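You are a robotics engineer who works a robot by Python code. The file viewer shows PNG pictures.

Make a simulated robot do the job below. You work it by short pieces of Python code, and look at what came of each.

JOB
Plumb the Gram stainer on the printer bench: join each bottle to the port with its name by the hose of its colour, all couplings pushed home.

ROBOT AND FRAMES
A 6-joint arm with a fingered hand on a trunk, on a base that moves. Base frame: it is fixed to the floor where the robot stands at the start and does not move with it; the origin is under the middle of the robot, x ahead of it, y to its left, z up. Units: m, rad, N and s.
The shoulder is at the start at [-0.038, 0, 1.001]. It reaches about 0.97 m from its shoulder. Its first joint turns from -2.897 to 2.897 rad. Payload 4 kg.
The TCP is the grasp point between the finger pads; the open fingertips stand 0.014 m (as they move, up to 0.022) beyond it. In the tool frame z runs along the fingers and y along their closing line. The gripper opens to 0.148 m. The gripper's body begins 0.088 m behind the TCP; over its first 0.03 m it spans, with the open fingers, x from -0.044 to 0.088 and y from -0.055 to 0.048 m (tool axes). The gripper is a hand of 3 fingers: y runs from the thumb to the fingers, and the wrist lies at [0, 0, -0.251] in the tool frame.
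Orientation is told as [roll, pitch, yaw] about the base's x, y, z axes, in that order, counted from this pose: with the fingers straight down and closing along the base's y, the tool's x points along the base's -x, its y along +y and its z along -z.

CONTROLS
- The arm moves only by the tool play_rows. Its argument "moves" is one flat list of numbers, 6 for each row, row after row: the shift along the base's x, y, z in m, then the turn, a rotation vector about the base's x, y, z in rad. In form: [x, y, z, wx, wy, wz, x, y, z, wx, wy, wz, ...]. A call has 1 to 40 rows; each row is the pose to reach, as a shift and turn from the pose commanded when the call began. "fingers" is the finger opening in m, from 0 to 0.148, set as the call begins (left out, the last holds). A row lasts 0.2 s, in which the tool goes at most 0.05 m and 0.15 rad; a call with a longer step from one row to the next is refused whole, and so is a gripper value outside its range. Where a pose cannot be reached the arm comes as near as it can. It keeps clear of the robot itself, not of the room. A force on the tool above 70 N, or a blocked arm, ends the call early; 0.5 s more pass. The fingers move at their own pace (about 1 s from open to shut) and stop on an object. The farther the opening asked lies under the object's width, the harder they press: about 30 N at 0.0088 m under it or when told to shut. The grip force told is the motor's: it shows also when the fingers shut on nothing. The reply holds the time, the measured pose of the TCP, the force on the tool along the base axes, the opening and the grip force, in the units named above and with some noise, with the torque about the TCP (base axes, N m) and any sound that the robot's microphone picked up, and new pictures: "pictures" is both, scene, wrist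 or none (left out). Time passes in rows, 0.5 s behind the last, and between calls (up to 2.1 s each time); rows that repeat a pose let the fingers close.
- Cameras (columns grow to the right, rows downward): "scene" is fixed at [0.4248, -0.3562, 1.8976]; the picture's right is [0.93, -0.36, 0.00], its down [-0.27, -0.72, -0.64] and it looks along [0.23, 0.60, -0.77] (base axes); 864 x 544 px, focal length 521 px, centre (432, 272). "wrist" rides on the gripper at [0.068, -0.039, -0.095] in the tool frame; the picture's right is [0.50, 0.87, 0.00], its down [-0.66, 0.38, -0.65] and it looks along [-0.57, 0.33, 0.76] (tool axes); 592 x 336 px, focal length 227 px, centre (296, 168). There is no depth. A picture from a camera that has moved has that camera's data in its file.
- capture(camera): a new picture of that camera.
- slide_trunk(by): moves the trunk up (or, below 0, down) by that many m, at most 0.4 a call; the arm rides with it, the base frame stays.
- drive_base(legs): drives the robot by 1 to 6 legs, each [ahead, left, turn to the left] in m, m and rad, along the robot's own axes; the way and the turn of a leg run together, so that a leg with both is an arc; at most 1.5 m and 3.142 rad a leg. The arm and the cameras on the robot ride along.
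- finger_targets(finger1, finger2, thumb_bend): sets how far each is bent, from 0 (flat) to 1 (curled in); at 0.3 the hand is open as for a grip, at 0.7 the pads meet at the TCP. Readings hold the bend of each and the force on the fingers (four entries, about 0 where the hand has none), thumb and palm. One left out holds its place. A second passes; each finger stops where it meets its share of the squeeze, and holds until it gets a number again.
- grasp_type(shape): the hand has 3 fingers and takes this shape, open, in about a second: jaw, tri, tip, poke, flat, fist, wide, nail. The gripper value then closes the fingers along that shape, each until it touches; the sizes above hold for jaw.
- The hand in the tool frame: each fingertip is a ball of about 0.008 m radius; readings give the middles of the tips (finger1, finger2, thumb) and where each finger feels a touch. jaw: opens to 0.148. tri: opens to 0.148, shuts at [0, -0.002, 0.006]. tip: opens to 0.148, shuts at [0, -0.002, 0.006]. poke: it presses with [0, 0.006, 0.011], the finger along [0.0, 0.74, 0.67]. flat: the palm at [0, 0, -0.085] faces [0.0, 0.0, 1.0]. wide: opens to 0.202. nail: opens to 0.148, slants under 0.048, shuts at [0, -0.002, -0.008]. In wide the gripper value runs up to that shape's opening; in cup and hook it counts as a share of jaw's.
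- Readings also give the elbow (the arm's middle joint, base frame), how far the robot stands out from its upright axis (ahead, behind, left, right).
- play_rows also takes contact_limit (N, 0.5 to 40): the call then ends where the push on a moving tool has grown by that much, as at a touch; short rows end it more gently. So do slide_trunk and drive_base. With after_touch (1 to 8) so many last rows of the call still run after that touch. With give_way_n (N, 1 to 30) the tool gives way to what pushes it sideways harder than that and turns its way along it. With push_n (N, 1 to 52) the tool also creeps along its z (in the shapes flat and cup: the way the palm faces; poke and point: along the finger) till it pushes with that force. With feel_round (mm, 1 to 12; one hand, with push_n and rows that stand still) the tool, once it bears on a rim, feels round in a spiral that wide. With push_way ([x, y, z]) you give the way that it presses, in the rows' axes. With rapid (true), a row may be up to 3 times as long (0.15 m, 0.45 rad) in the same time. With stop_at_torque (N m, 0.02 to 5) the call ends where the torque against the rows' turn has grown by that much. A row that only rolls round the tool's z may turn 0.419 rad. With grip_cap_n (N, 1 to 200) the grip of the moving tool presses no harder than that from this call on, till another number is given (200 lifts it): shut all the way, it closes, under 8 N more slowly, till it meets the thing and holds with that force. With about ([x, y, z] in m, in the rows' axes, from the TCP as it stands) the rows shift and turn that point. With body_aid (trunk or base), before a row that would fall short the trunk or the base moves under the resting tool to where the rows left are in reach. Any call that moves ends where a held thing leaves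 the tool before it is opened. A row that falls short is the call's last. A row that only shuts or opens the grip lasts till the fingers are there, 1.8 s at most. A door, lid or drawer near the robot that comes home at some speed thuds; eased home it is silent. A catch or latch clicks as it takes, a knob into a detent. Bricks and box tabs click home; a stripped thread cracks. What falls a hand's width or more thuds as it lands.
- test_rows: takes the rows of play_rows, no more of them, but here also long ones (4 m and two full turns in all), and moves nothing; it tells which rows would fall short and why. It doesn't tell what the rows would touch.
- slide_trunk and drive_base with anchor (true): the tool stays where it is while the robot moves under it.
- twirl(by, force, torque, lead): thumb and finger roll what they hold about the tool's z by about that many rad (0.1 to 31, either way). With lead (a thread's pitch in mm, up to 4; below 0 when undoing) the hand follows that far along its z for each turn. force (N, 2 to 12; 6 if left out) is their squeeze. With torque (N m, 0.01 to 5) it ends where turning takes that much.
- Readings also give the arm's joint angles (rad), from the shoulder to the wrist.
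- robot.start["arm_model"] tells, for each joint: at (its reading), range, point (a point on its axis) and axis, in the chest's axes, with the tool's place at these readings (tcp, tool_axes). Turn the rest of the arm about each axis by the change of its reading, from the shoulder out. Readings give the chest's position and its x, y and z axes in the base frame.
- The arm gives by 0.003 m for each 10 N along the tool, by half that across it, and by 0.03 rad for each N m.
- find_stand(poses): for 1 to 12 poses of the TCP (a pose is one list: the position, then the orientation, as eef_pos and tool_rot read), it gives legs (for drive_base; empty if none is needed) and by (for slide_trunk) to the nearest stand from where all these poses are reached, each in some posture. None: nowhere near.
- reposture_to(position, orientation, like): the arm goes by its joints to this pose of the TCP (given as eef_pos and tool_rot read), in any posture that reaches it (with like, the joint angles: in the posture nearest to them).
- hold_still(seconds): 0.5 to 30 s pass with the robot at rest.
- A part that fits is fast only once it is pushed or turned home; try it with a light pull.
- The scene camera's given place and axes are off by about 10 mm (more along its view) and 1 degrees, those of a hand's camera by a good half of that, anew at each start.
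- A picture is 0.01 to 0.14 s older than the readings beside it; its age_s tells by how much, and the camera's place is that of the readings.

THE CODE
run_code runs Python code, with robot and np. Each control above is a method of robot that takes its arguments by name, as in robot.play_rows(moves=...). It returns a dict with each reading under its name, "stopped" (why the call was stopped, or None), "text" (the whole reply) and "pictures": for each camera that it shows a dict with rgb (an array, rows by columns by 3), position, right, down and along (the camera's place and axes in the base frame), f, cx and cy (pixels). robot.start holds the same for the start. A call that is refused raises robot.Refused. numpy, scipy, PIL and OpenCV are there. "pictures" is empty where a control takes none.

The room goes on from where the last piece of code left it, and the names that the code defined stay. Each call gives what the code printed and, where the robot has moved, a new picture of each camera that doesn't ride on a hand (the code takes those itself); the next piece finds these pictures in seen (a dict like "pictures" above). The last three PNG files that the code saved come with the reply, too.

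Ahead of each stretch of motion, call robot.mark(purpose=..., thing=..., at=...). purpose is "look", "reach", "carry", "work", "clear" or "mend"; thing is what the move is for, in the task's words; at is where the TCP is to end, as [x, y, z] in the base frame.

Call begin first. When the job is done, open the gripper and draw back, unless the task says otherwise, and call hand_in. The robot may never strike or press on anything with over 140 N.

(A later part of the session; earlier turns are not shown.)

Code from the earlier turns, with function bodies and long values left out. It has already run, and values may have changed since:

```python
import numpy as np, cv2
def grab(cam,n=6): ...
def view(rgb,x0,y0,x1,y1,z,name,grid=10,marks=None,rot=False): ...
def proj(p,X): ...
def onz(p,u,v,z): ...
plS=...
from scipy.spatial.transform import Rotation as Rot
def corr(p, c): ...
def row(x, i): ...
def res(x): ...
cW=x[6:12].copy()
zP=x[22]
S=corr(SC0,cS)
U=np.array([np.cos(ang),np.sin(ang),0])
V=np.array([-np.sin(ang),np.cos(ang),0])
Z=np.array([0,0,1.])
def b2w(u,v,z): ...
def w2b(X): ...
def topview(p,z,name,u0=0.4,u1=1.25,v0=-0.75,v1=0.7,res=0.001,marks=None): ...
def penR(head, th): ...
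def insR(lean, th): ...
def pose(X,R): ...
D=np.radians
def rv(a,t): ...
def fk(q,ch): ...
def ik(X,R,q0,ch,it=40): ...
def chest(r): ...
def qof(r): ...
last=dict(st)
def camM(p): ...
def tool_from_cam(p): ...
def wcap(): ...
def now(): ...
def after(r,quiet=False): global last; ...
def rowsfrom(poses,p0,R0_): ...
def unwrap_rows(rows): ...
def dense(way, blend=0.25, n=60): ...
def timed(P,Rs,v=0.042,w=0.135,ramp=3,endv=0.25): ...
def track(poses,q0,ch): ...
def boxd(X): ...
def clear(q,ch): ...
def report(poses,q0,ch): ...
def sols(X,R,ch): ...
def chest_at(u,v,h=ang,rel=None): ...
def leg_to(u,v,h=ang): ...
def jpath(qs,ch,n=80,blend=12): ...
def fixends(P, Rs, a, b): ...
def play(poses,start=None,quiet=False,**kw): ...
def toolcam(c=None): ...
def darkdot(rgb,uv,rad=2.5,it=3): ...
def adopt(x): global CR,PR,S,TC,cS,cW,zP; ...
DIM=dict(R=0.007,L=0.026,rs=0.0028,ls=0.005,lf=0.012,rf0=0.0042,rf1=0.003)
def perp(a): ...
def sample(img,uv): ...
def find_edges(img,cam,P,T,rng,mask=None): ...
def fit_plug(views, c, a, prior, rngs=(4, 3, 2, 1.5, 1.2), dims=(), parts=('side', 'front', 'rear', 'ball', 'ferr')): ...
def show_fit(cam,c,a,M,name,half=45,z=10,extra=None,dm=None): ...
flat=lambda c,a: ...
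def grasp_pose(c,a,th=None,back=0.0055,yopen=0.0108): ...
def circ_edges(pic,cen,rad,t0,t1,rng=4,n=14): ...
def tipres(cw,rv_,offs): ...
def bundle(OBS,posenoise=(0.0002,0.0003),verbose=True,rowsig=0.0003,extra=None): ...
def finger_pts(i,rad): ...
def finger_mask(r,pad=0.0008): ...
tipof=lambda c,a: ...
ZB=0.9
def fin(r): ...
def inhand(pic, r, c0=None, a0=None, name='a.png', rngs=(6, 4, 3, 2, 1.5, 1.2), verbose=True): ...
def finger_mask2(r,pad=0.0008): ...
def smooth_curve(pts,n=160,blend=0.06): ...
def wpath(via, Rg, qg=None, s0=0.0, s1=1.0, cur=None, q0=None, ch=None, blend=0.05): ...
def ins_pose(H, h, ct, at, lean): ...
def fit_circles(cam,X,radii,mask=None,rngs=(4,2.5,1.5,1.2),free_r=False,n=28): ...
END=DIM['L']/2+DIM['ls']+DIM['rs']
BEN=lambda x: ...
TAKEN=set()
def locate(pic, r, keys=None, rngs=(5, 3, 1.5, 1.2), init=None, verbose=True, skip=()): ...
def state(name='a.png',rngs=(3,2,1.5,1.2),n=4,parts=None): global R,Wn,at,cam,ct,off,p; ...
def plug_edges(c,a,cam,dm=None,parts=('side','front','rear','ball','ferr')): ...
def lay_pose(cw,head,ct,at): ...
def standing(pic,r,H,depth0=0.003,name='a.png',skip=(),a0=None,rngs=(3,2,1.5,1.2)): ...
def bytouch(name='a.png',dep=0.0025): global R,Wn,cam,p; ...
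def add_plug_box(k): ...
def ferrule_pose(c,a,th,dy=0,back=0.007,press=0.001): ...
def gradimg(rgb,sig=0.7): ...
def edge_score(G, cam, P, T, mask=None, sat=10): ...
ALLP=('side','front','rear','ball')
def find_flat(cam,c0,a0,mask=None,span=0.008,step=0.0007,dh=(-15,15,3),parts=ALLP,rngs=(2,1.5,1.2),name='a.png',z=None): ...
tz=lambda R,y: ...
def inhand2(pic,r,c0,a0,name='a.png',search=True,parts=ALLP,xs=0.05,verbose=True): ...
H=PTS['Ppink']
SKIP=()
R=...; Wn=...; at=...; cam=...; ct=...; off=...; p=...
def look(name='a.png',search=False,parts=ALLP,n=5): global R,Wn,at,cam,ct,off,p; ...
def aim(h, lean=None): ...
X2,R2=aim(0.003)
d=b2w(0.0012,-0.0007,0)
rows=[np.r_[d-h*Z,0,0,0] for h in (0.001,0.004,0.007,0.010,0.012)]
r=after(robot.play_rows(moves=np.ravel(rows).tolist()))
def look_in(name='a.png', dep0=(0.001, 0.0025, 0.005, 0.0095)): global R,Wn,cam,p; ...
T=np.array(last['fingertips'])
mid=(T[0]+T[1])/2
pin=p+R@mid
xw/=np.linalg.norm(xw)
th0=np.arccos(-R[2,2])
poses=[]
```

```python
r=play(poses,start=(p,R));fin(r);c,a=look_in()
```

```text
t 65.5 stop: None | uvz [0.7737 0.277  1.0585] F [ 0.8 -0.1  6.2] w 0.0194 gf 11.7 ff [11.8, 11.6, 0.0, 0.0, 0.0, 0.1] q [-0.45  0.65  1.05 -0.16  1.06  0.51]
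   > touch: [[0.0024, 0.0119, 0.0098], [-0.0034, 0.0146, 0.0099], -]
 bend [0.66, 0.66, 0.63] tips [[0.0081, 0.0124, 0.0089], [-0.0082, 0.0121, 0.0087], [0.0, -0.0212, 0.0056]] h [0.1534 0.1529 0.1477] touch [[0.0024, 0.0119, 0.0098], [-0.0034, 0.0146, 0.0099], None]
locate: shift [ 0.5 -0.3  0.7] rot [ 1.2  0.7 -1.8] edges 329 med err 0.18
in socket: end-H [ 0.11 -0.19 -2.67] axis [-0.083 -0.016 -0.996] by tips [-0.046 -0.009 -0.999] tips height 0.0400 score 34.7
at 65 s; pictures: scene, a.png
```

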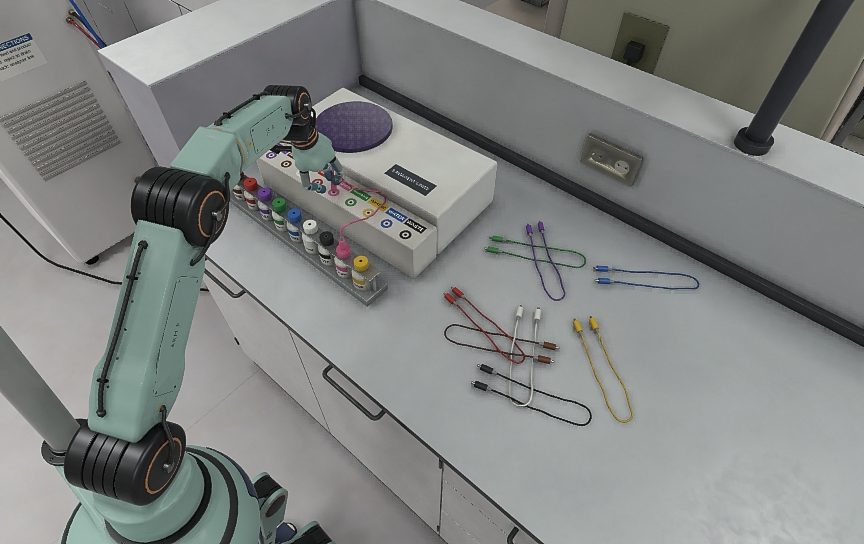

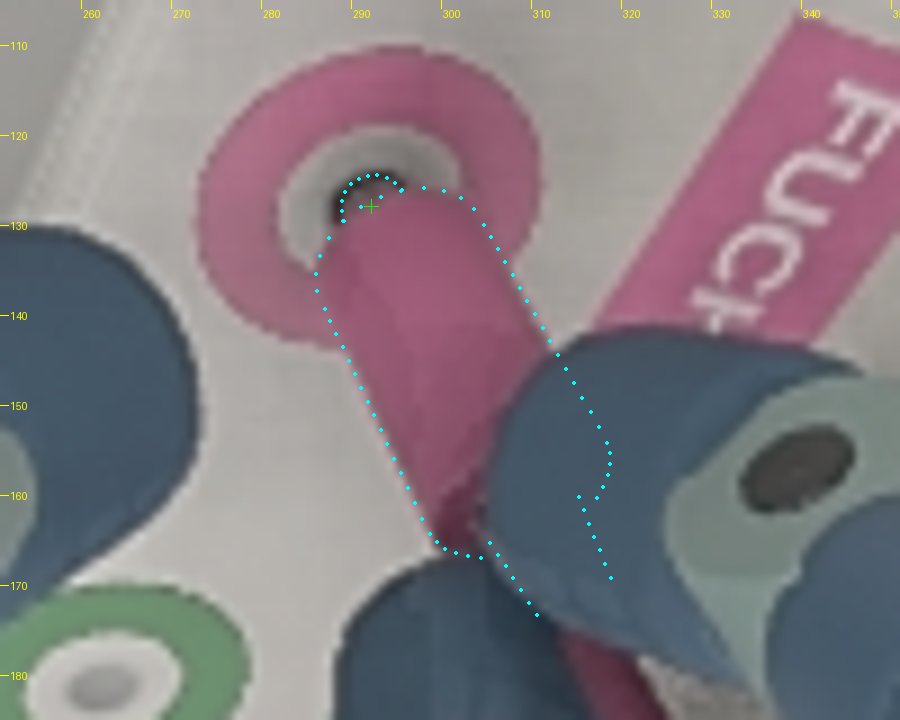

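```python
d=a*[1,1,0]*0.034
r=after(robot.play_rows(moves=np.ravel([np.r_[d*0.8-0.001*Z,0,0,0],np.r_[d-0.004*Z,0,0,0]]).tolist()));fin(r);c,a=look_in(name='a.png')
k=0
while 'snap' not in r['text'] and k<4:
    d=a*[1,1,0]*0.03-0.0003*U
    r=after(robot.play_rows(moves=np.ravel([np.r_[d-0.0015*Z,0,0,0],np.r_[d-0.003*Z,0,0,0]]).tolist()));fin(r);c,a=look_in(name='b.png');k+=1
```

```text
t 66.1 stop: None | uvz [0.7704 0.2769 1.0575] F [ 0.8 -0.4 11.1] w 0.0194 gf 12.4 ff [13.3, 12.4, 0.0, 0.1, 0.0, 0.0] q [-0.45  0.65  1.08 -0.16  1.04  0.51]
   > touch: [[0.0023, 0.0144, 0.0104], [-0.0029, 0.0144, 0.0099], -]
 bend [0.66, 0.66, 0.63] tips [[0.0081, 0.0124, 0.0089], [-0.0082, 0.0121, 0.0087], [0.0, -0.0212, 0.0056]] h [0.1524 0.1519 0.1466] touch [[0.0023, 0.0144, 0.0104], [-0.0029, 0.0144, 0.0099], None]
locate: shift [ 1.4 -0.9  0.2] rot [ 0.7 -0.1 -1.3] edges 355 med err 0.18
in socket: end-H [ 0.16 -0.25 -3.68] axis [-0.031 -0.007 -0.999] by tips [ 0.011  0.005 -1.   ] tips height 0.0385 score 31.9
t 66.8 stop: None | uvz [0.7701 0.2765 1.0543] F [ 0.6  0.9 10.4] w 0.0194 gf 13.4 ff [13.6, 12.8, 0.1, 0.1, 0.1, 0.0] q [-0.45  0.64  1.09 -0.16  1.03  0.52]
   > touch: [[0.0041, 0.0134, 0.0114], [-0.0028, 0.0136, 0.01], -]
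 bend [0.66, 0.66, 0.63] tips [[0.0081, 0.0124, 0.0089], [-0.0082, 0.0121, 0.0087], [0.0, -0.0212, 0.0056]] h [0.1492 0.1487 0.1433] touch [[0.0041, 0.0134, 0.0114], [-0.0028, 0.0136, 0.01], None]
locate: shift [ 0.6 -0.3  0.1] rot [ 1.4 -1.6 -0.2] edges 341 med err 0.18
in socket: end-H [ 0.15 -0.27 -7.22] axis [-0.004 -0.012 -1.   ] by tips [ 0.041 -0.001 -0.999] tips height 0.0352 score 31.0
t 67.7 stop: None | uvz [0.7688 0.2756 1.0526] F [ 0.2  1.1 11.7] w 0.0198 gf 14.0 ff [14.7, 13.4, 0.0, 0.0, 0.1, 0.0] q [-0.45  0.64  1.1  -0.16  1.02  0.52]
   > touch: [[0.0043, 0.0137, 0.0117], [-0.0027, 0.0138, 0.0111], -]
   > heard: snap
 bend [0.66, 0.66, 0.63] tips [[0.0081, 0.0124, 0.0089], [-0.0082, 0.0121, 0.0087], [0.0, -0.0212, 0.0056]] h [0.1476 0.1471 0.1417] touch [[0.0043, 0.0137, 0.0117], [-0.0027, 0.0138, 0.0111], None]
locate: shift [1.1 0.5 0.4] rot [ 0.7  0.3 -1.8] edges 339 med err 0.18
in socket: end-H [ 0.23 -0.36 -8.52] axis [ 0.014 -0.013 -1.   ] by tips [ 0.063  0.002 -0.998] tips height 0.0339 score 32.7
at 68 s; pictures: scene, a.png, b.png
```

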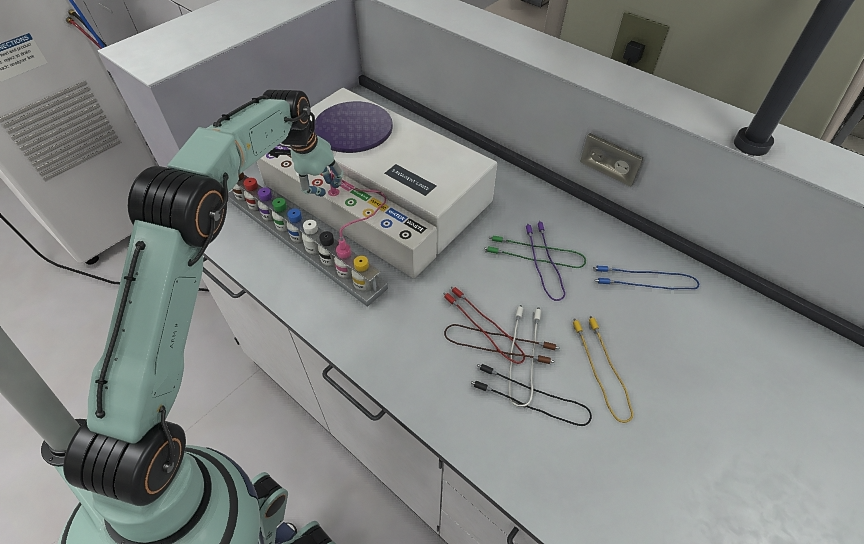

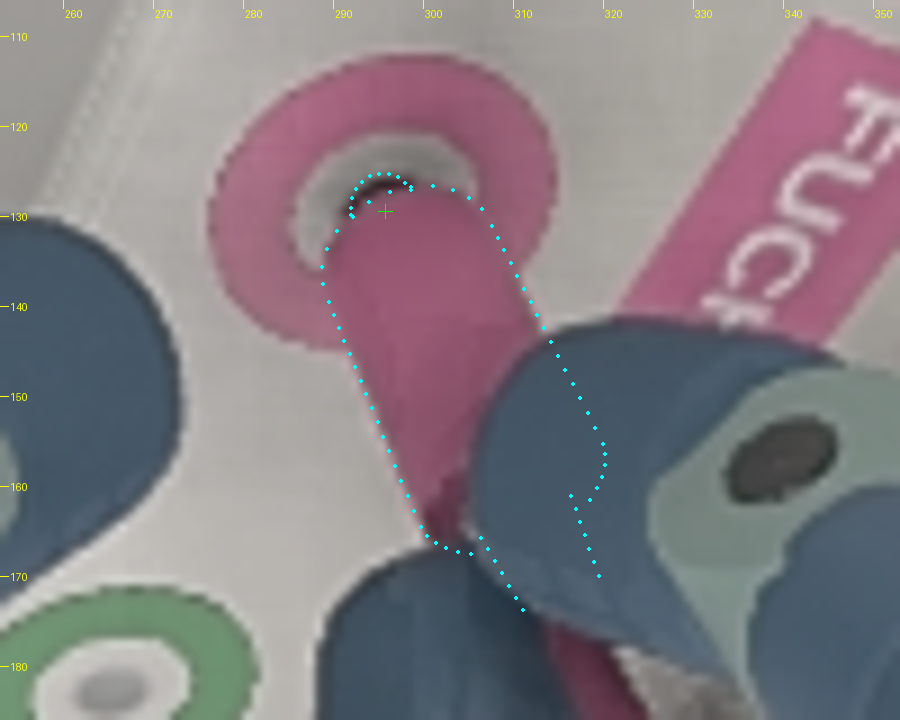

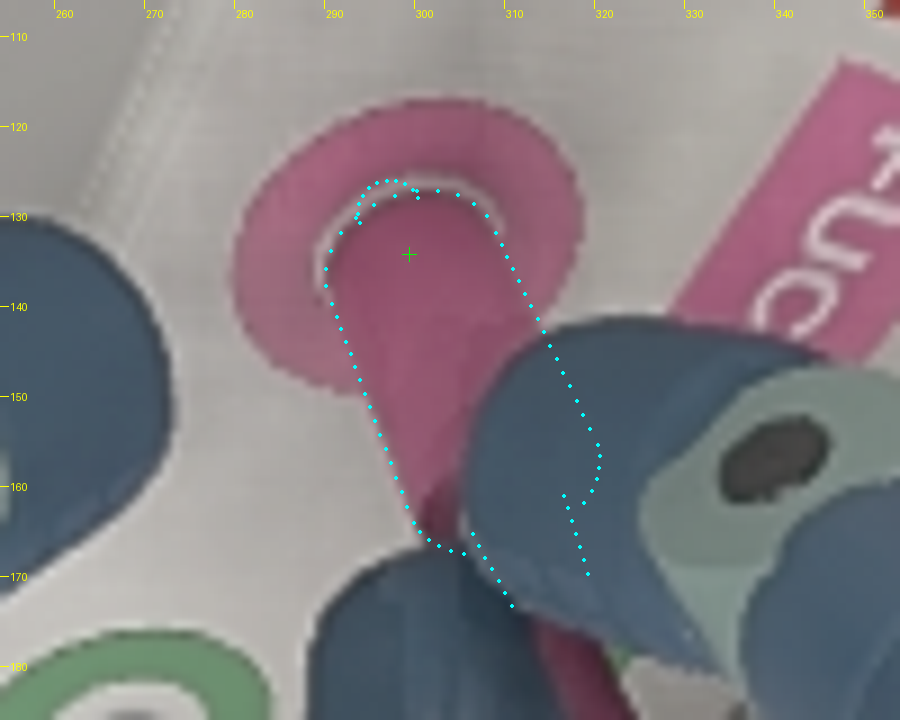

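```python
robot.mark(purpose='work',thing='press the pink coupling home in the port and pull lightly',at=p.tolist())
r=after(robot.play_rows(moves=np.ravel([np.r_[-0.0025*Z,0,0,0]]).tolist()));c,a=look_in(name=None)
F=r['force'][2];up=F*0.0005+0.0025
r=after(robot.play_rows(moves=np.ravel([np.r_[0.001*U*s+up*s*Z,0,0,0] for s in (0.4,0.8,1,1)]).tolist()));fin(r);print(r.get('mean force'));c,a=look_in()
```

```text
t 68.2 stop: None | uvz [0.7692 0.2759 1.0533] F [-0.7  1.6 16.1] w 0.0199 gf 16.6 ff [17.4, 14.7, 0.1, 0.0, 0.1, 0.1] q [-0.45  0.64  1.1  -0.16  1.02  0.52]
   > touch: [[0.0056, 0.0147, 0.0119], [-0.0043, 0.0141, 0.0121], -]
locate: shift [ 0.8 -0.1 -0.6] rot [ 0.8 -0.3 -1.2] edges 344 med err 0.19
in socket: end-H [ 0.27 -0.43 -8.46] axis [ 0.022 -0.021 -1.   ] by tips [ 0.062 -0.008 -0.998] tips height 0.0335 score 32.9
t 69.1 stop: None | uvz [0.7706 0.2768 1.0547] F [-0.1  1.4  0.6] w 0.0189 gf 10.6 ff [11.6, 9.5, 0.0, 0.1, 0.0, 0.0] q [-0.45  0.65  1.08 -0.16  1.05  0.51]
   > touch: [[0.0044, 0.0132, 0.0103], [-0.002, 0.0127, 0.0093], -]
 bend [0.66, 0.67, 0.63] tips [[0.0092, 0.0125, 0.0092], [-0.0072, 0.0111, 0.008], [0.0, -0.0212, 0.0056]] h [0.1493 0.1495 0.144 ] touch [[0.0044, 0.0132, 0.0103], [-0.002, 0.0127, 0.0093], None]
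None
locate: shift [ 0.  -1.  -0.4] rot [ 1.  -0.9 -0.3] edges 345 med err 0.18
in socket: end-H [-0.28 -0.04 -7.59] axis [ 0.008 -0.013 -1.   ] by tips [ 0.057 -0.015 -0.998] tips height 0.0351 score 32.9
at 69 s; pictures: scene, a.png
```

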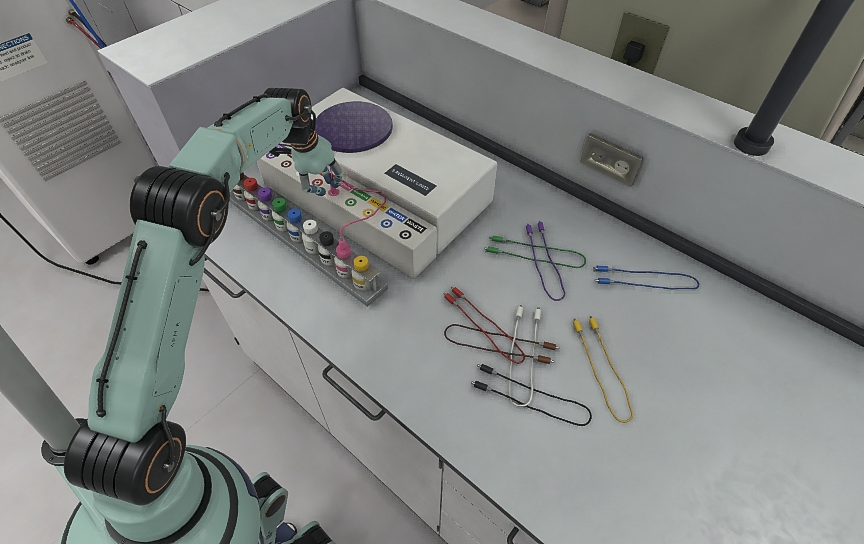

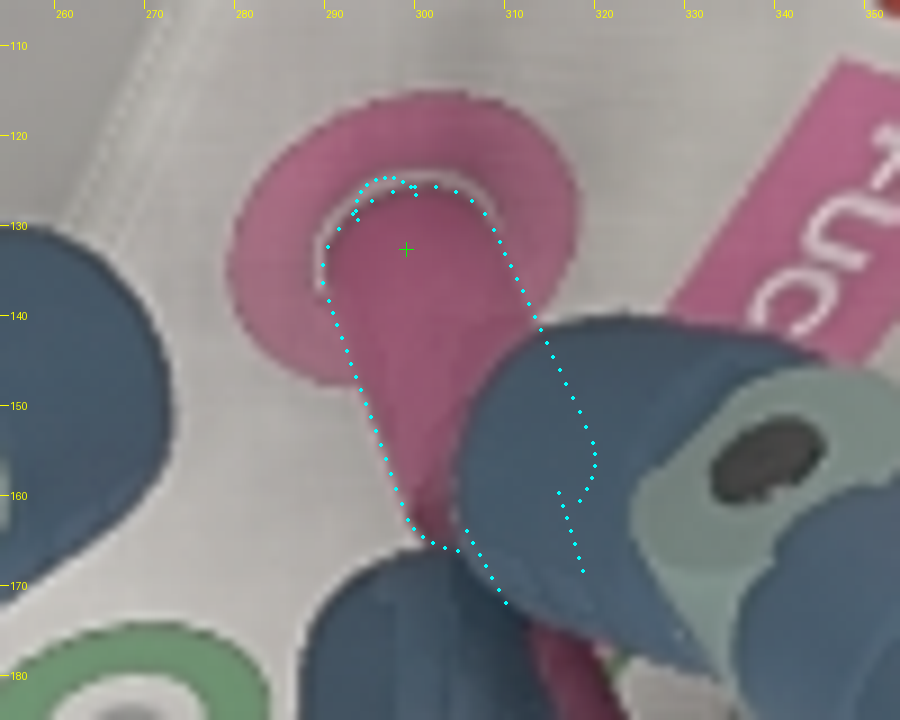

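```python
r=after(robot.play_rows(moves=np.ravel([np.r_[0.0025*Z,0,0,0],np.r_[0.0045*Z,0,0,0]]).tolist()));c,a=look_in(name=None)
TAKEN.add('Ppink');add_plug_box('Ppink')
def retreat_poses(via,Rg,qg=None,back=0.035,v=0.04):
    cur=(p,R);hz=-R[:,1]*[1,1,0];hz/=np.linalg.norm(hz)
    X1=p+0.002*hz;X2=p+back*hz+0.035*Z
    P1,R1=dense([cur,(X1,R),(p+0.015*hz+0.008*Z,R),(X2,R)],blend=0.08);q1,_=ik(X2,R,qof(last),chest(last))
    P,Rs=wpath(via,Rg,qg=qg,s0=0.05,s1=0.9,cur=(X2,R),q0=q1,blend=0.04)
    return [(X1,R)]+timed(np.vstack([P1,P]),np.vstack([R1,Rs]),v=v,ramp=4)
def ferrule_pose(c,a,th,dy=0,back=0.0065,press=0.004,yo=0.0105):
    d=w2b(a);h=np.arctan2(d[1],d[0]);R=penR(h+dy,th);ah=a*[1,1,0];ah/=np.linalg.norm(ah)
    X=c-(DIM['L']/2+back)*ah-R@np.array([0,0.003,0.0065]);X[2]=ZB+0.0085-press-(R@np.array([0,yo,0.006]))[2]
    return X,R
HEAD0={'k':103,'r':87,'br':-65,'w':27,'y':45,'g':113,'v':40,'b':125}
def dirof(h): return np.cos(D(h))*U+np.sin(D(h))*V
PLG={}
for k in plS:
    if k[0]=='p': continue
    PLG[k]=find_flat(S,onz(S,*plS[k],zP),dirof(HEAD0[k[:-1]]),span=0.002,dh=(-9,9,3),parts=('side','front','rear'),rngs=(1.2,1),name=None)
cK,aK=PLG['k2'];Xg,Rg=ferrule_pose(cK,aK,D(35));Xh=Xg-0.045*Rg[:,2]+0.004*Z
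for sv in (0,-0.08,-0.14,-0.2): print(sv,[(q.round(2)) for q in sols(Xh,Rg,chest_at(0.16,sv))])
```

```text
t 69.8 stop: None | uvz [0.7708 0.2775 1.0554] F [-0.2  0.7 -7.3] w 0.0178 gf 9.1 ff [9.9, 8.5, 0.1, 0.0, 0.0, 0.0] q [-0.45  0.65  1.07 -0.15  1.06  0.51]
   > touch: [[0.0031, 0.0127, 0.0109], [-0.0013, 0.0123, 0.0088], -]
locate: shift [ 0.4 -2.   0.3] rot [-0.5 -1.3 -1.5] edges 347 med err 0.19
in socket: end-H [-0.41  0.21 -7.51] axis [ 0.004  0.002 -1.   ] by tips [ 0.057 -0.005 -0.998] tips height 0.0363 score 31.4
flat: uvz [ 0.9674 -0.0831  0.9068] head 114.3 tilt -0.00 score 50/56
flat: uvz [ 1.005  -0.0704  0.9068] head 115.7 tilt -0.00 score 47/56
flat: uvz [ 1.083  -0.1149  0.9068] head 43.8 tilt 0.00 score 51/56
flat: uvz [ 1.1113 -0.1323  0.9068] head 42.3 tilt -0.00 score 54/56
flat: uvz [ 1.0596 -0.3423  0.9068] head 127.7 tilt -0.00 score 53/56
flat: uvz [ 1.0902 -0.3206  0.9068] head 125.8 tilt 0.00 score 52/56
flat: uvz [ 0.7831 -0.0948  0.9068] head 81.8 tilt -0.00 score 55/56
flat: uvz [ 0.8083 -0.0977  0.9068] head 83.3 tilt -0.00 score 56/56
flat: uvz [ 0.8585 -0.2372  0.9068] head 28.1 tilt -0.00 score 36/56
flat: uvz [ 0.8811 -0.2719  0.9068] head 35.1 tilt -0.00 score 43/56
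flat: uvz [ 0.7888 -0.3478  0.9068] head -64.3 tilt -0.00 score 51/56
flat: uvz [ 0.8246 -0.3383  0.9068] head -64.8 tilt -0.00 score 51/56
flat: uvz [ 0.653  -0.281   0.9068] head 106.8 tilt -0.00 score 51/56
flat: uvz [ 0.6917 -0.2673  0.9068] head 103.6 tilt -0.00 score 51/56
flat: uvz [ 0.9075 -0.3599  0.9068] head 50.7 tilt -0.00 score 56/56
flat: uvz [ 0.9369 -0.3842  0.9068] head 50.6 tilt -0.00 score 56/56
0 []
-0.08 []
-0.14 []
-0.2 [array([ 0.49,  1.14,  0.72, -2.4 , -1.86, -2.37]), array([0.49, 1.14, 0.72, 0.75, 1.86, 0.77])]
at 70 s; pictures: scene
```

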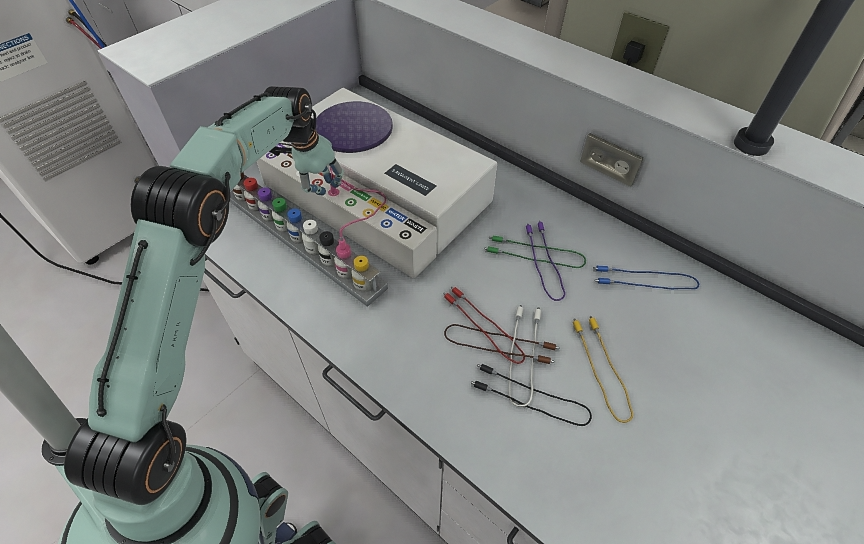

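```python
def pick_q(X,R,ch,q0):
    ss=[q for q in sols(X,R,ch) if q[4]>0]
    return min(ss,key=lambda q:np.abs(q-q0).sum()) if ss else None
def drive(u,v):
    return after(robot.drive_base(legs=[leg_to(u,v)]))
def to_hover(c,a,th,via=(),dy=0,fingers=0.026,dry=False,blend=0.04):
    Xg,Rg=ferrule_pose(c,a,th,dy);Xh=Xg-0.04*Rg[:,2]+0.006*Z
    cur=now();P,Rs=wpath(list(via)+[Xh+0.05*Z-0.01*a,Xh],Rg,s0=0,s1=0.85,cur=cur,blend=blend)
    poses=timed(P,Rs,ramp=3);ok,Q=report(poses+[(Xg,Rg)],qof(last),chest(last))
    if dry or not ok: return None
    return play(poses,start=cur,fingers=fingers)
def hover_look(c,a,span=0.008,dh=(-15,15,3),full='b.png'):
    global Wn,cam
    Wn=grab('wrist',5);cam=corr(Wn,cW);c,a=find_flat(cam,c,a,finger_mask2(last),span=span,dh=dh)
    if full: view(Wn['rgb'],0,0,592,336,1.6,full,grid=40)
    return c,a
qg=pick_q(Xh,Rg,chest_at(0.16,-0.25),qof(last));print(qg)
robot.mark(purpose='clear',thing='pink coupling in the FUCHSIN port',at=b2w(0.63,0.06,1.17).tolist())
qm=qof(last)+0.45*(qg-qof(last));Xm=b2w(0.63,0.06,1.17)
P_,R_=fk(qm,chest(last))[:2];qm,_=ik(Xm,R_,qm,chest(last));print(w2b(P_),qm)
poses=retreat_poses([b2w(0.68,0.22,1.16),Xm],R_,qg=qm);ok,Q=report(poses,qof(last),chest(last))
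if ok:
    r=play(poses,start=(p,R),fingers=0.026)
    robot.mark(purpose='reach',thing='black hose, first coupling',at=Xg.tolist())
    drive(0.16,-0.25)
    r=to_hover(cK,aK,D(35))
    c,a=hover_look(cK,aK)
```

```text
[0.4266 1.0378 0.9253 0.7626 1.7395 0.747 ]
[0.7481 0.1027 0.962 ] [0.0145 0.3087 1.3167 0.2492 1.5785 0.6   ]
rows 13 err 0.0000 margin [2.39 1.42 1.05 2.61 0.43 2.4 ] min|j6| 1.05 maxstep 0.10 clear 0.077 (part 3,row 0) qend [0.01 0.31 1.32 0.25 1.58 0.6 ]
t 72.8 stop: None | uvz [0.6288 0.0616 1.1721] F [-0.4 -0.3  0.4] w 0.0264 gf 0.1 ff [0.0, 0.0, 0.1, 0.1, 0.1, 0.0] q [0.01 0.3  1.31 0.25 1.58 0.6 ]
t 75.7 stop: None | uvz [ 0.6285 -0.1884  1.1718] F [-0.6  0.2  0.6] w 0.0264 gf 0.1 ff [0.0, 0.1, 0.1, 0.0, 0.0, 0.0] q [0.01 0.3  1.31 0.24 1.58 0.6 ]
rows 12 err 0.0000 margin [2.43 1.02 0.9  2.08 0.28 2.26] min|j6| 1.58 maxstep 0.13 clear 0.035 (part 2,row 11) qend [0.38 1.02 1.06 0.78 1.62 0.7 ]
t 78.3 stop: None | uvz [ 0.7041 -0.3207  0.9467] F [ 0.2 -0.7  0.2] w 0.0264 gf 0.0 ff [0.1, 0.0, 0.0, 0.0, 0.1, 0.0] q [0.42 1.03 0.95 0.77 1.72 0.74]
flat: uvz [ 0.6906 -0.2663  0.9066] head 102.8 tilt -0.01 score 61/67
at 78 s; pictures: scene, a.png, b.png
```

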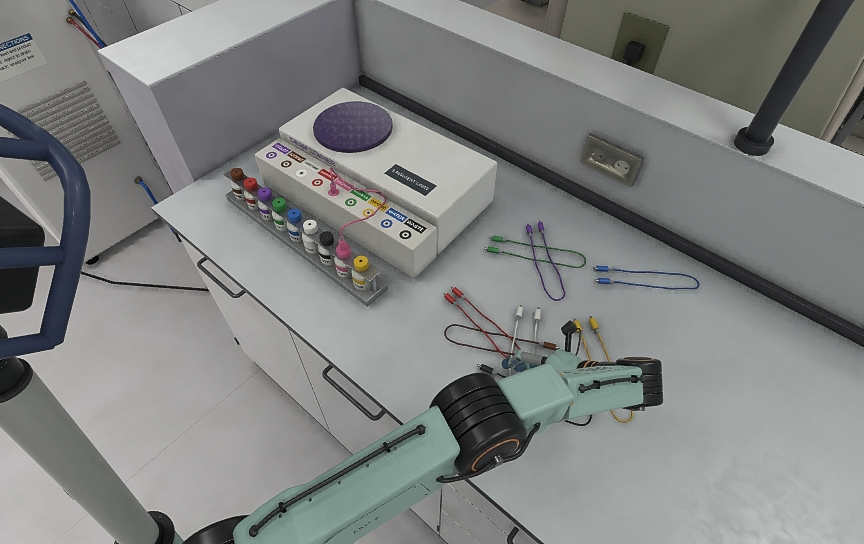

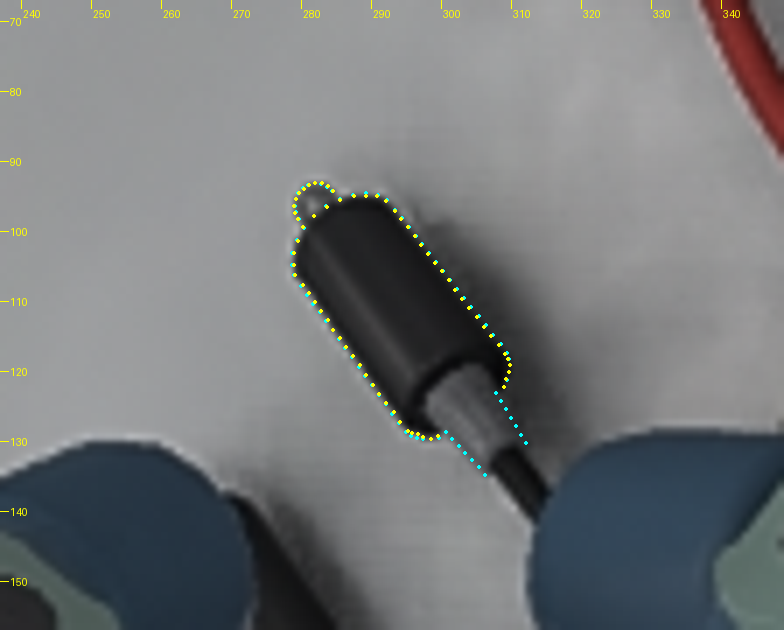

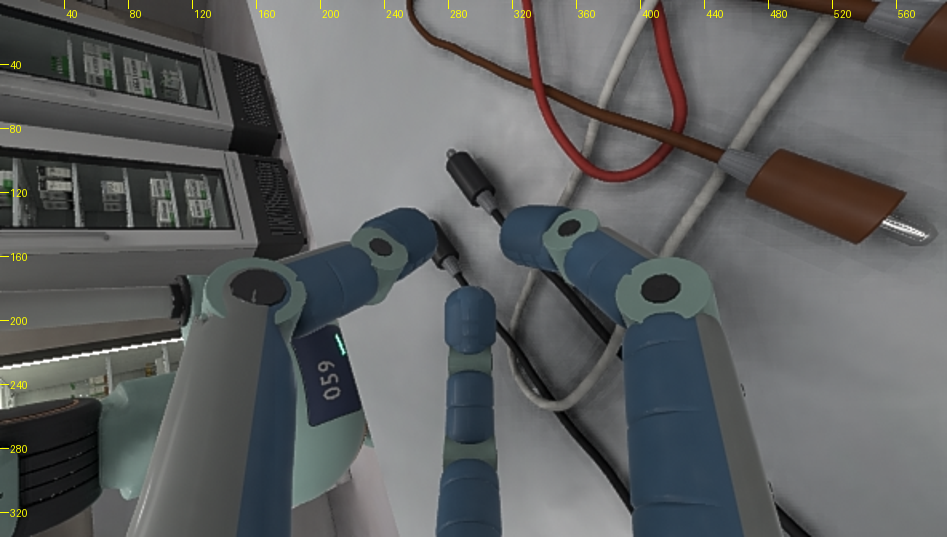

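```python
def grasp(c,a,th,dy=0,press=0.004,num=0.72,name='a.png'):
    global ct,at,Wn,p,R
    Xg,Rg=ferrule_pose(c,a,th,dy,press=press);cur=now()
    poses=timed(*dense([cur,(Xg+0.014*Z-0.003*a,Rg),(Xg,Rg)],blend=0.1),v=0.016,ramp=2,endv=0.3)
    r=play(poses,start=cur);fin(r)
    if r['stopped'] or r['force'][2]>20: print('CHECK');return r
    r=after(robot.finger_targets(finger1=num,finger2=num));fin(r)
    Wn=grab('wrist',4);p,R=now();ct,at=inhand2(Wn,r,R.T@(c-p)+0.001*(R.T@a),R.T@a,name=name)
    return r
r=grasp(c,a,D(35))
```

```text
t 79.6 stop: None | uvz [ 0.6969 -0.2902  0.9179] F [ 1.5 -2.6  6.6] w 0.0258 gf 0.1 ff [0.0, 0.0, 0.0, 0.0, 0.1, 0.0] q [0.38 1.01 1.07 0.78 1.62 0.7 ]
 bend [0.63, 0.63, 0.63] tips [[0.0183, 0.0098, 0.006], [-0.0181, 0.0093, 0.0063], [0.0, -0.0212, 0.0056]] h [0.0065 0.0067 0.0321] touch None
t 81.0 stop: None | uvz [ 0.6957 -0.2892  0.9162] F [-0.7  0.1  0.2] w 0.0094 gf 10.8 ff [10.3, 10.1, 0.1, 0.0, 0.1, 0.1] q [0.38 1.01 1.07 0.78 1.62 0.7 ]
   > touch: [[0.0033, 0.0046, 0.0081], [-0.0024, 0.0051, 0.0086], -]
 bend [0.71, 0.71, 0.63] tips [[0.0063, 0.0017, 0.0053], [-0.0067, 0.0032, 0.0048], [0.0, -0.0212, 0.0056]] h [0.0118 0.0109 0.0305] touch [[0.0033, 0.0046, 0.0081], [-0.0024, 0.0051, 0.0086], None]
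in hand c [-0.0001 -0.0046  0.0253] a [ 0.0007 -0.5623  0.827 ] angle 34.2 rear ahead of tips 0.0082 axis off [0.0001 0.0046 0.0031] edges 48.5 end [-0.0001 -0.0169  0.0435]
at 81 s; pictures: scene, a.png
```

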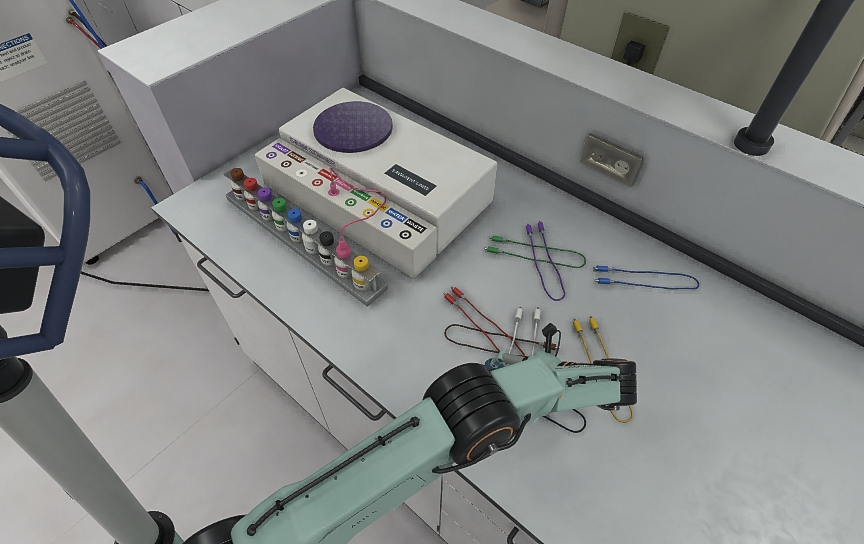

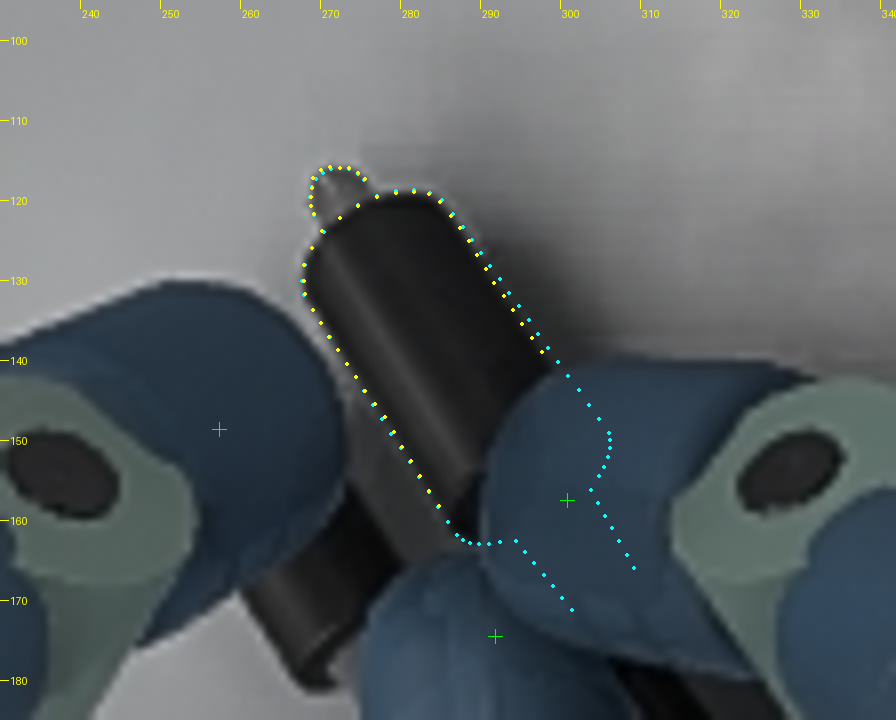

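```python
robot.mark(purpose='mend',thing='black hose, first coupling',at=p.tolist())
c,a=find_flat(corr(Wn,cW),p+R@ct-Z*((p+R@ct)[2]-zP),a,finger_mask2(last),span=0.003,dh=(-6,6,3),name=None)
Xg,Rg=ferrule_pose(c,a,D(45),press=0.0045);cur=now()
poses=[(cur[0]+0.002*Z,cur[1])]+timed(*dense([(cur[0]+0.002*Z,cur[1]),(Xg+0.008*Z,Rg),(Xg,Rg)],blend=0.1),v=0.01,w=0.1,ramp=1,endv=0.3)
r=play(poses,start=cur,fingers=0.026);fin(r)
Wn=grab('wrist',4);c,a=find_flat(corr(Wn,cW),c,a,finger_mask2(last),span=0.004,name='b.png');print('to go',w2b(ferrule_pose(c,a,D(45),press=0.0045)[0]-now()[0]))
```

```text
flat: uvz [ 0.6915 -0.2675  0.9067] head 103.4 tilt 0.00 score 44/67
t 82.6 stop: None | uvz [ 0.6958 -0.2893  0.9182] F [ 0.1 -0.3  8.4] w 0.0288 gf 0.1 ff [3.2, 4.4, 0.0, 0.0, 0.0, 0.0] q [0.35 0.9  1.18 0.68 1.46 0.72]
   > touch: [[0.0189, 0.0118, 0.0151], [-0.0207, 0.0131, 0.0153], -]
 bend [0.62, 0.61, 0.63] tips [[0.0208, 0.0096, 0.0061], [-0.0227, 0.0106, 0.0061], [0.0, -0.0212, 0.0056]] h [0.0071 0.0064 0.0292] touch [[0.0189, 0.0118, 0.0151], [-0.0207, 0.0131, 0.0153], None]
flat: uvz [ 0.6942 -0.2733  0.9066] head 112.5 tilt -0.01 score 32/67
to go [ 0.0068 -0.0045 -0.0024]
at 84 s; pictures: scene, b.png
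```

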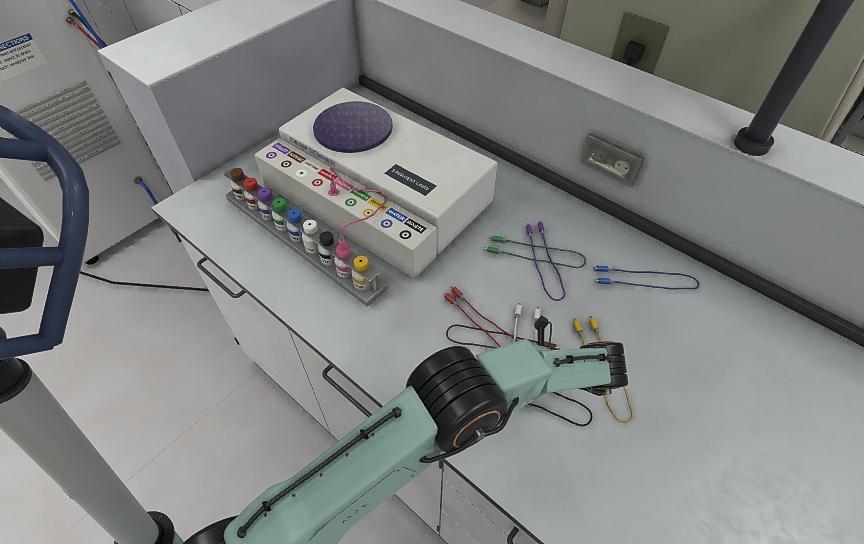

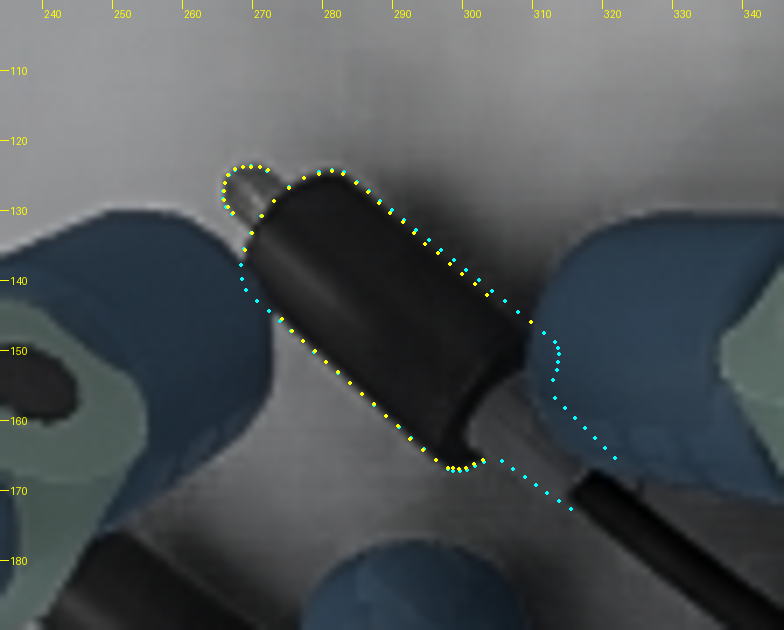

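```python
Xg,Rg=ferrule_pose(c,a,D(45),dy=D(-3),press=0.0045);cur=now();Xg[2]=cur[0][2]
Rm=Rot.from_rotvec(0.5*Rot.from_matrix(Rg@cur[1].T).as_rotvec()).as_matrix()@cur[1]
poses=[(cur[0]+0.005*Z+0.3*(Xg-cur[0]),Rm),(Xg+0.005*Z,Rg),(Xg,Rg)]
r=play(poses,start=cur);fin(r)
r=after(robot.finger_targets(finger1=0.72,finger2=0.72));fin(r)
Wn=grab('wrist',4);p,R=now();ct,at=inhand2(Wn,r,R.T@(c-p)+0.001*(R.T@a),R.T@a)
```

```text
t 84.7 stop: None | uvz [ 0.7029 -0.2938  0.9183] F [-0.9 -2.1  8. ] w 0.0258 gf 0.0 ff [2.7, 5.6, 0.0, 0.1, 0.1, 0.0] q [0.34 0.97 1.04 0.63 1.56 0.71]
   > touch: [[0.0126, 0.0134, 0.0152], [-0.0141, 0.0145, 0.0147], -]
 bend [0.64, 0.64, 0.63] tips [[0.0173, 0.0095, 0.0053], [-0.0173, 0.0103, 0.0053], [0.0, -0.0212, 0.0056]] h [0.0079 0.0073 0.0292] touch [[0.0126, 0.0134, 0.0152], [-0.0141, 0.0145, 0.0147], None]
t 86.0 stop: None | uvz [ 0.7038 -0.2934  0.9174] F [ 0.8 -2.   3.1] w 0.0128 gf 2.3 ff [1.6, 1.8, 0.0, 0.0, 0.0, 0.0] q [0.34 0.97 1.04 0.63 1.56 0.7 ]
   > touch: [[0.0099, 0.0078, 0.0174], [-0.0087, 0.008, 0.0184], -]
 bend [0.66, 0.67, 0.63] tips [[0.0116, 0.003, 0.008], [-0.0112, 0.0044, 0.0073], [0.0, -0.0212, 0.0056]] h [0.0096 0.0091 0.0283] touch [[0.0099, 0.0078, 0.0174], [-0.0087, 0.008, 0.0184], None]
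in hand c [-0.0011 -0.009   0.0236] a [-0.0471 -0.6953  0.7171] angle 44.1 rear ahead of tips 0.0079 axis off [-0.0003  0.0014  0.0014] edges 41.4 end [-0.0021 -0.0243  0.0394]
at 86 s; pictures: scene, a.png
```

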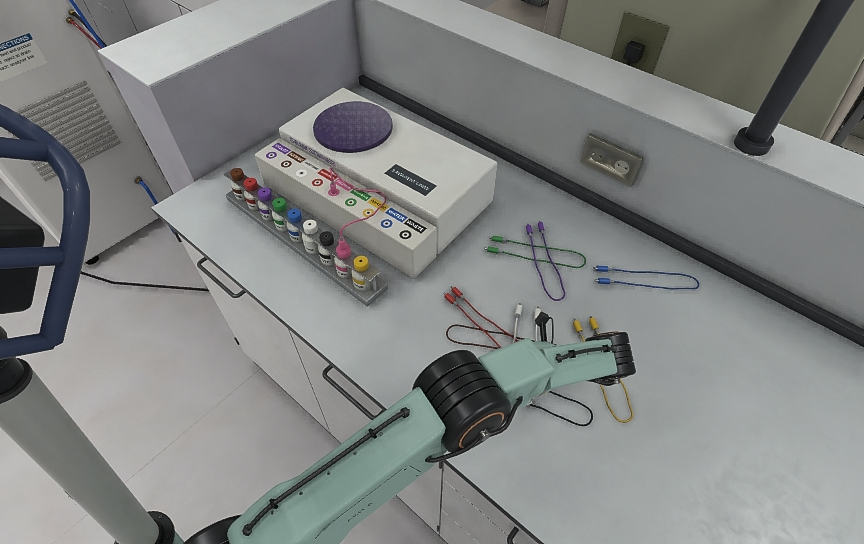

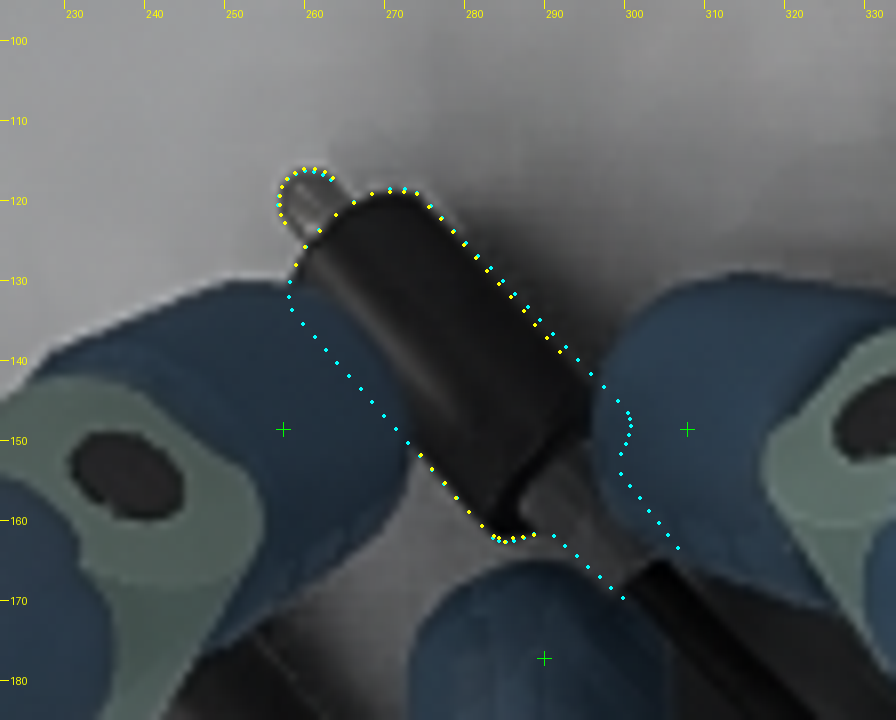

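```python
r=after(robot.finger_targets(finger1=0.73,finger2=0.73));fin(r)
Wn=grab('wrist',4);p,R=now();ct,at=inhand2(Wn,r,ct,at)
```

```text
t 87.1 stop: None | uvz [ 0.7031 -0.2929  0.9167] F [0.1 0.6 0. ] w 0.0108 gf 3.7 ff [3.9, 3.9, 0.0, 0.1, 0.0, 0.0] q [0.34 0.97 1.04 0.63 1.56 0.7 ]
   > touch: [[0.0027, 0.0043, 0.0074], [-0.0033, 0.0029, 0.0082], -]
 bend [0.69, 0.69, 0.63] tips [[0.009, 0.0034, 0.0064], [-0.0097, 0.0024, 0.0066], [0.0, -0.0212, 0.0056]] h [0.0097 0.0103 0.0276] touch [[0.0027, 0.0043, 0.0074], [-0.0033, 0.0029, 0.0082], None]
in hand c [-0.001  -0.0094  0.0221] a [-0.0145 -0.6684  0.7436] angle 42.0 rear ahead of tips 0.0074 axis off [-0.0004  0.0009  0.0008] edges 39.8 end [-0.0013 -0.0241  0.0385]
at 88 s; pictures: scene, a.png
```

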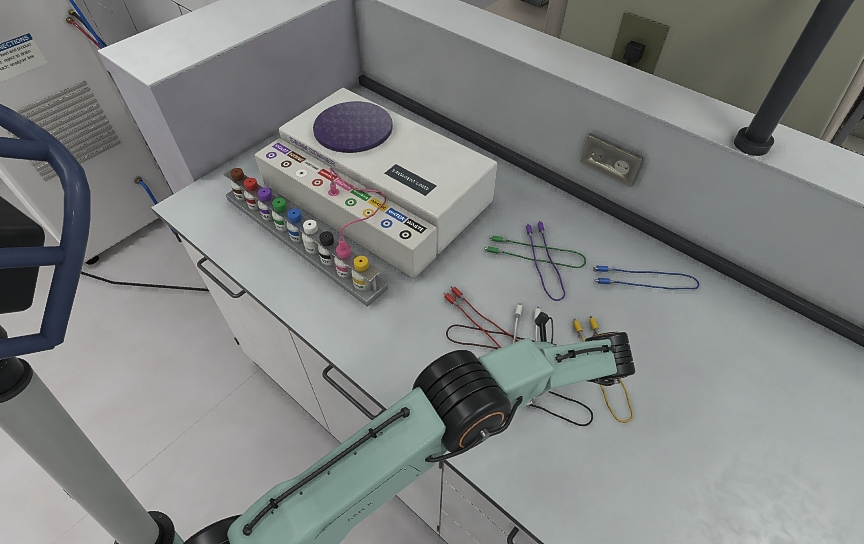

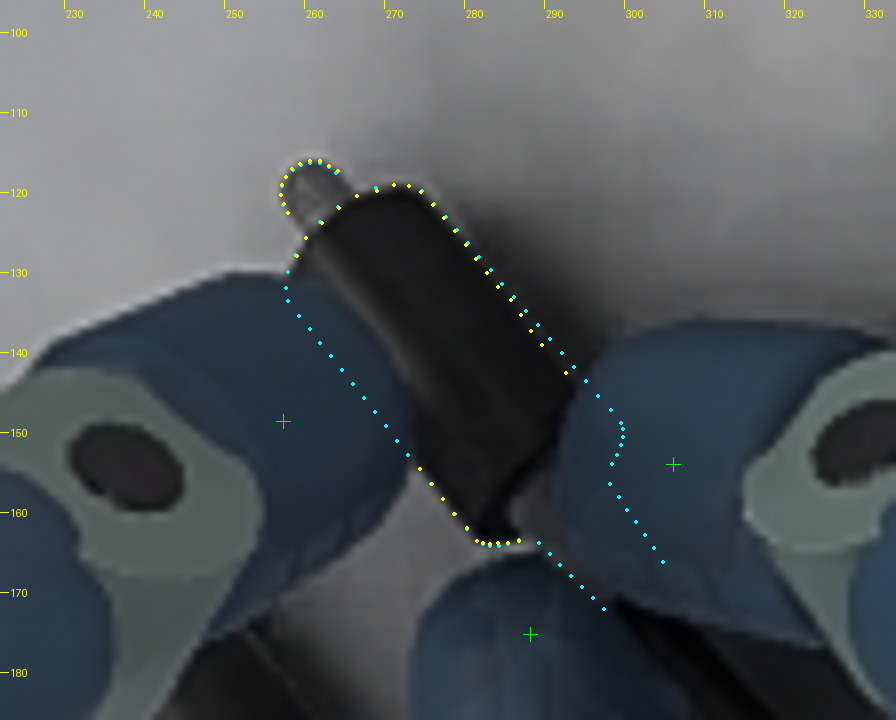

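```python
r=after(robot.finger_targets(finger1=0.80,finger2=0.80));fin(r)
Wn=grab('wrist',4);p,R=now();ct,at=inhand2(Wn,r,ct,at)
```

```text
t 88.9 stop: None | uvz [ 0.703  -0.2929  0.9166] F [ 0.1 -0.6  0.6] w 0.008 gf 7.1 ff [7.0, 7.2, 0.0, 0.1, 0.0, 0.1] q [0.34 0.97 1.04 0.63 1.56 0.7 ]
   > touch: [[0.0038, 0.0014, 0.0057], [-0.004, 0.0015, 0.0055], -]
 bend [0.71, 0.7, 0.63] tips [[0.0083, 0.0001, 0.0041], [-0.0086, 0.0003, 0.0052], [0.0, -0.0212, 0.0056]] h [0.0137 0.0127 0.0276] touch [[0.0038, 0.0014, 0.0057], [-0.004, 0.0015, 0.0055], None]
in hand c [-0.0009 -0.0127  0.0198] a [-0.0107 -0.683   0.7303] angle 43.1 rear ahead of tips 0.0074 axis off [-0.0005  0.0007  0.0006] edges 40.0 end [-0.0011 -0.0277  0.0359]
at 89 s; pictures: scene, a.png
```

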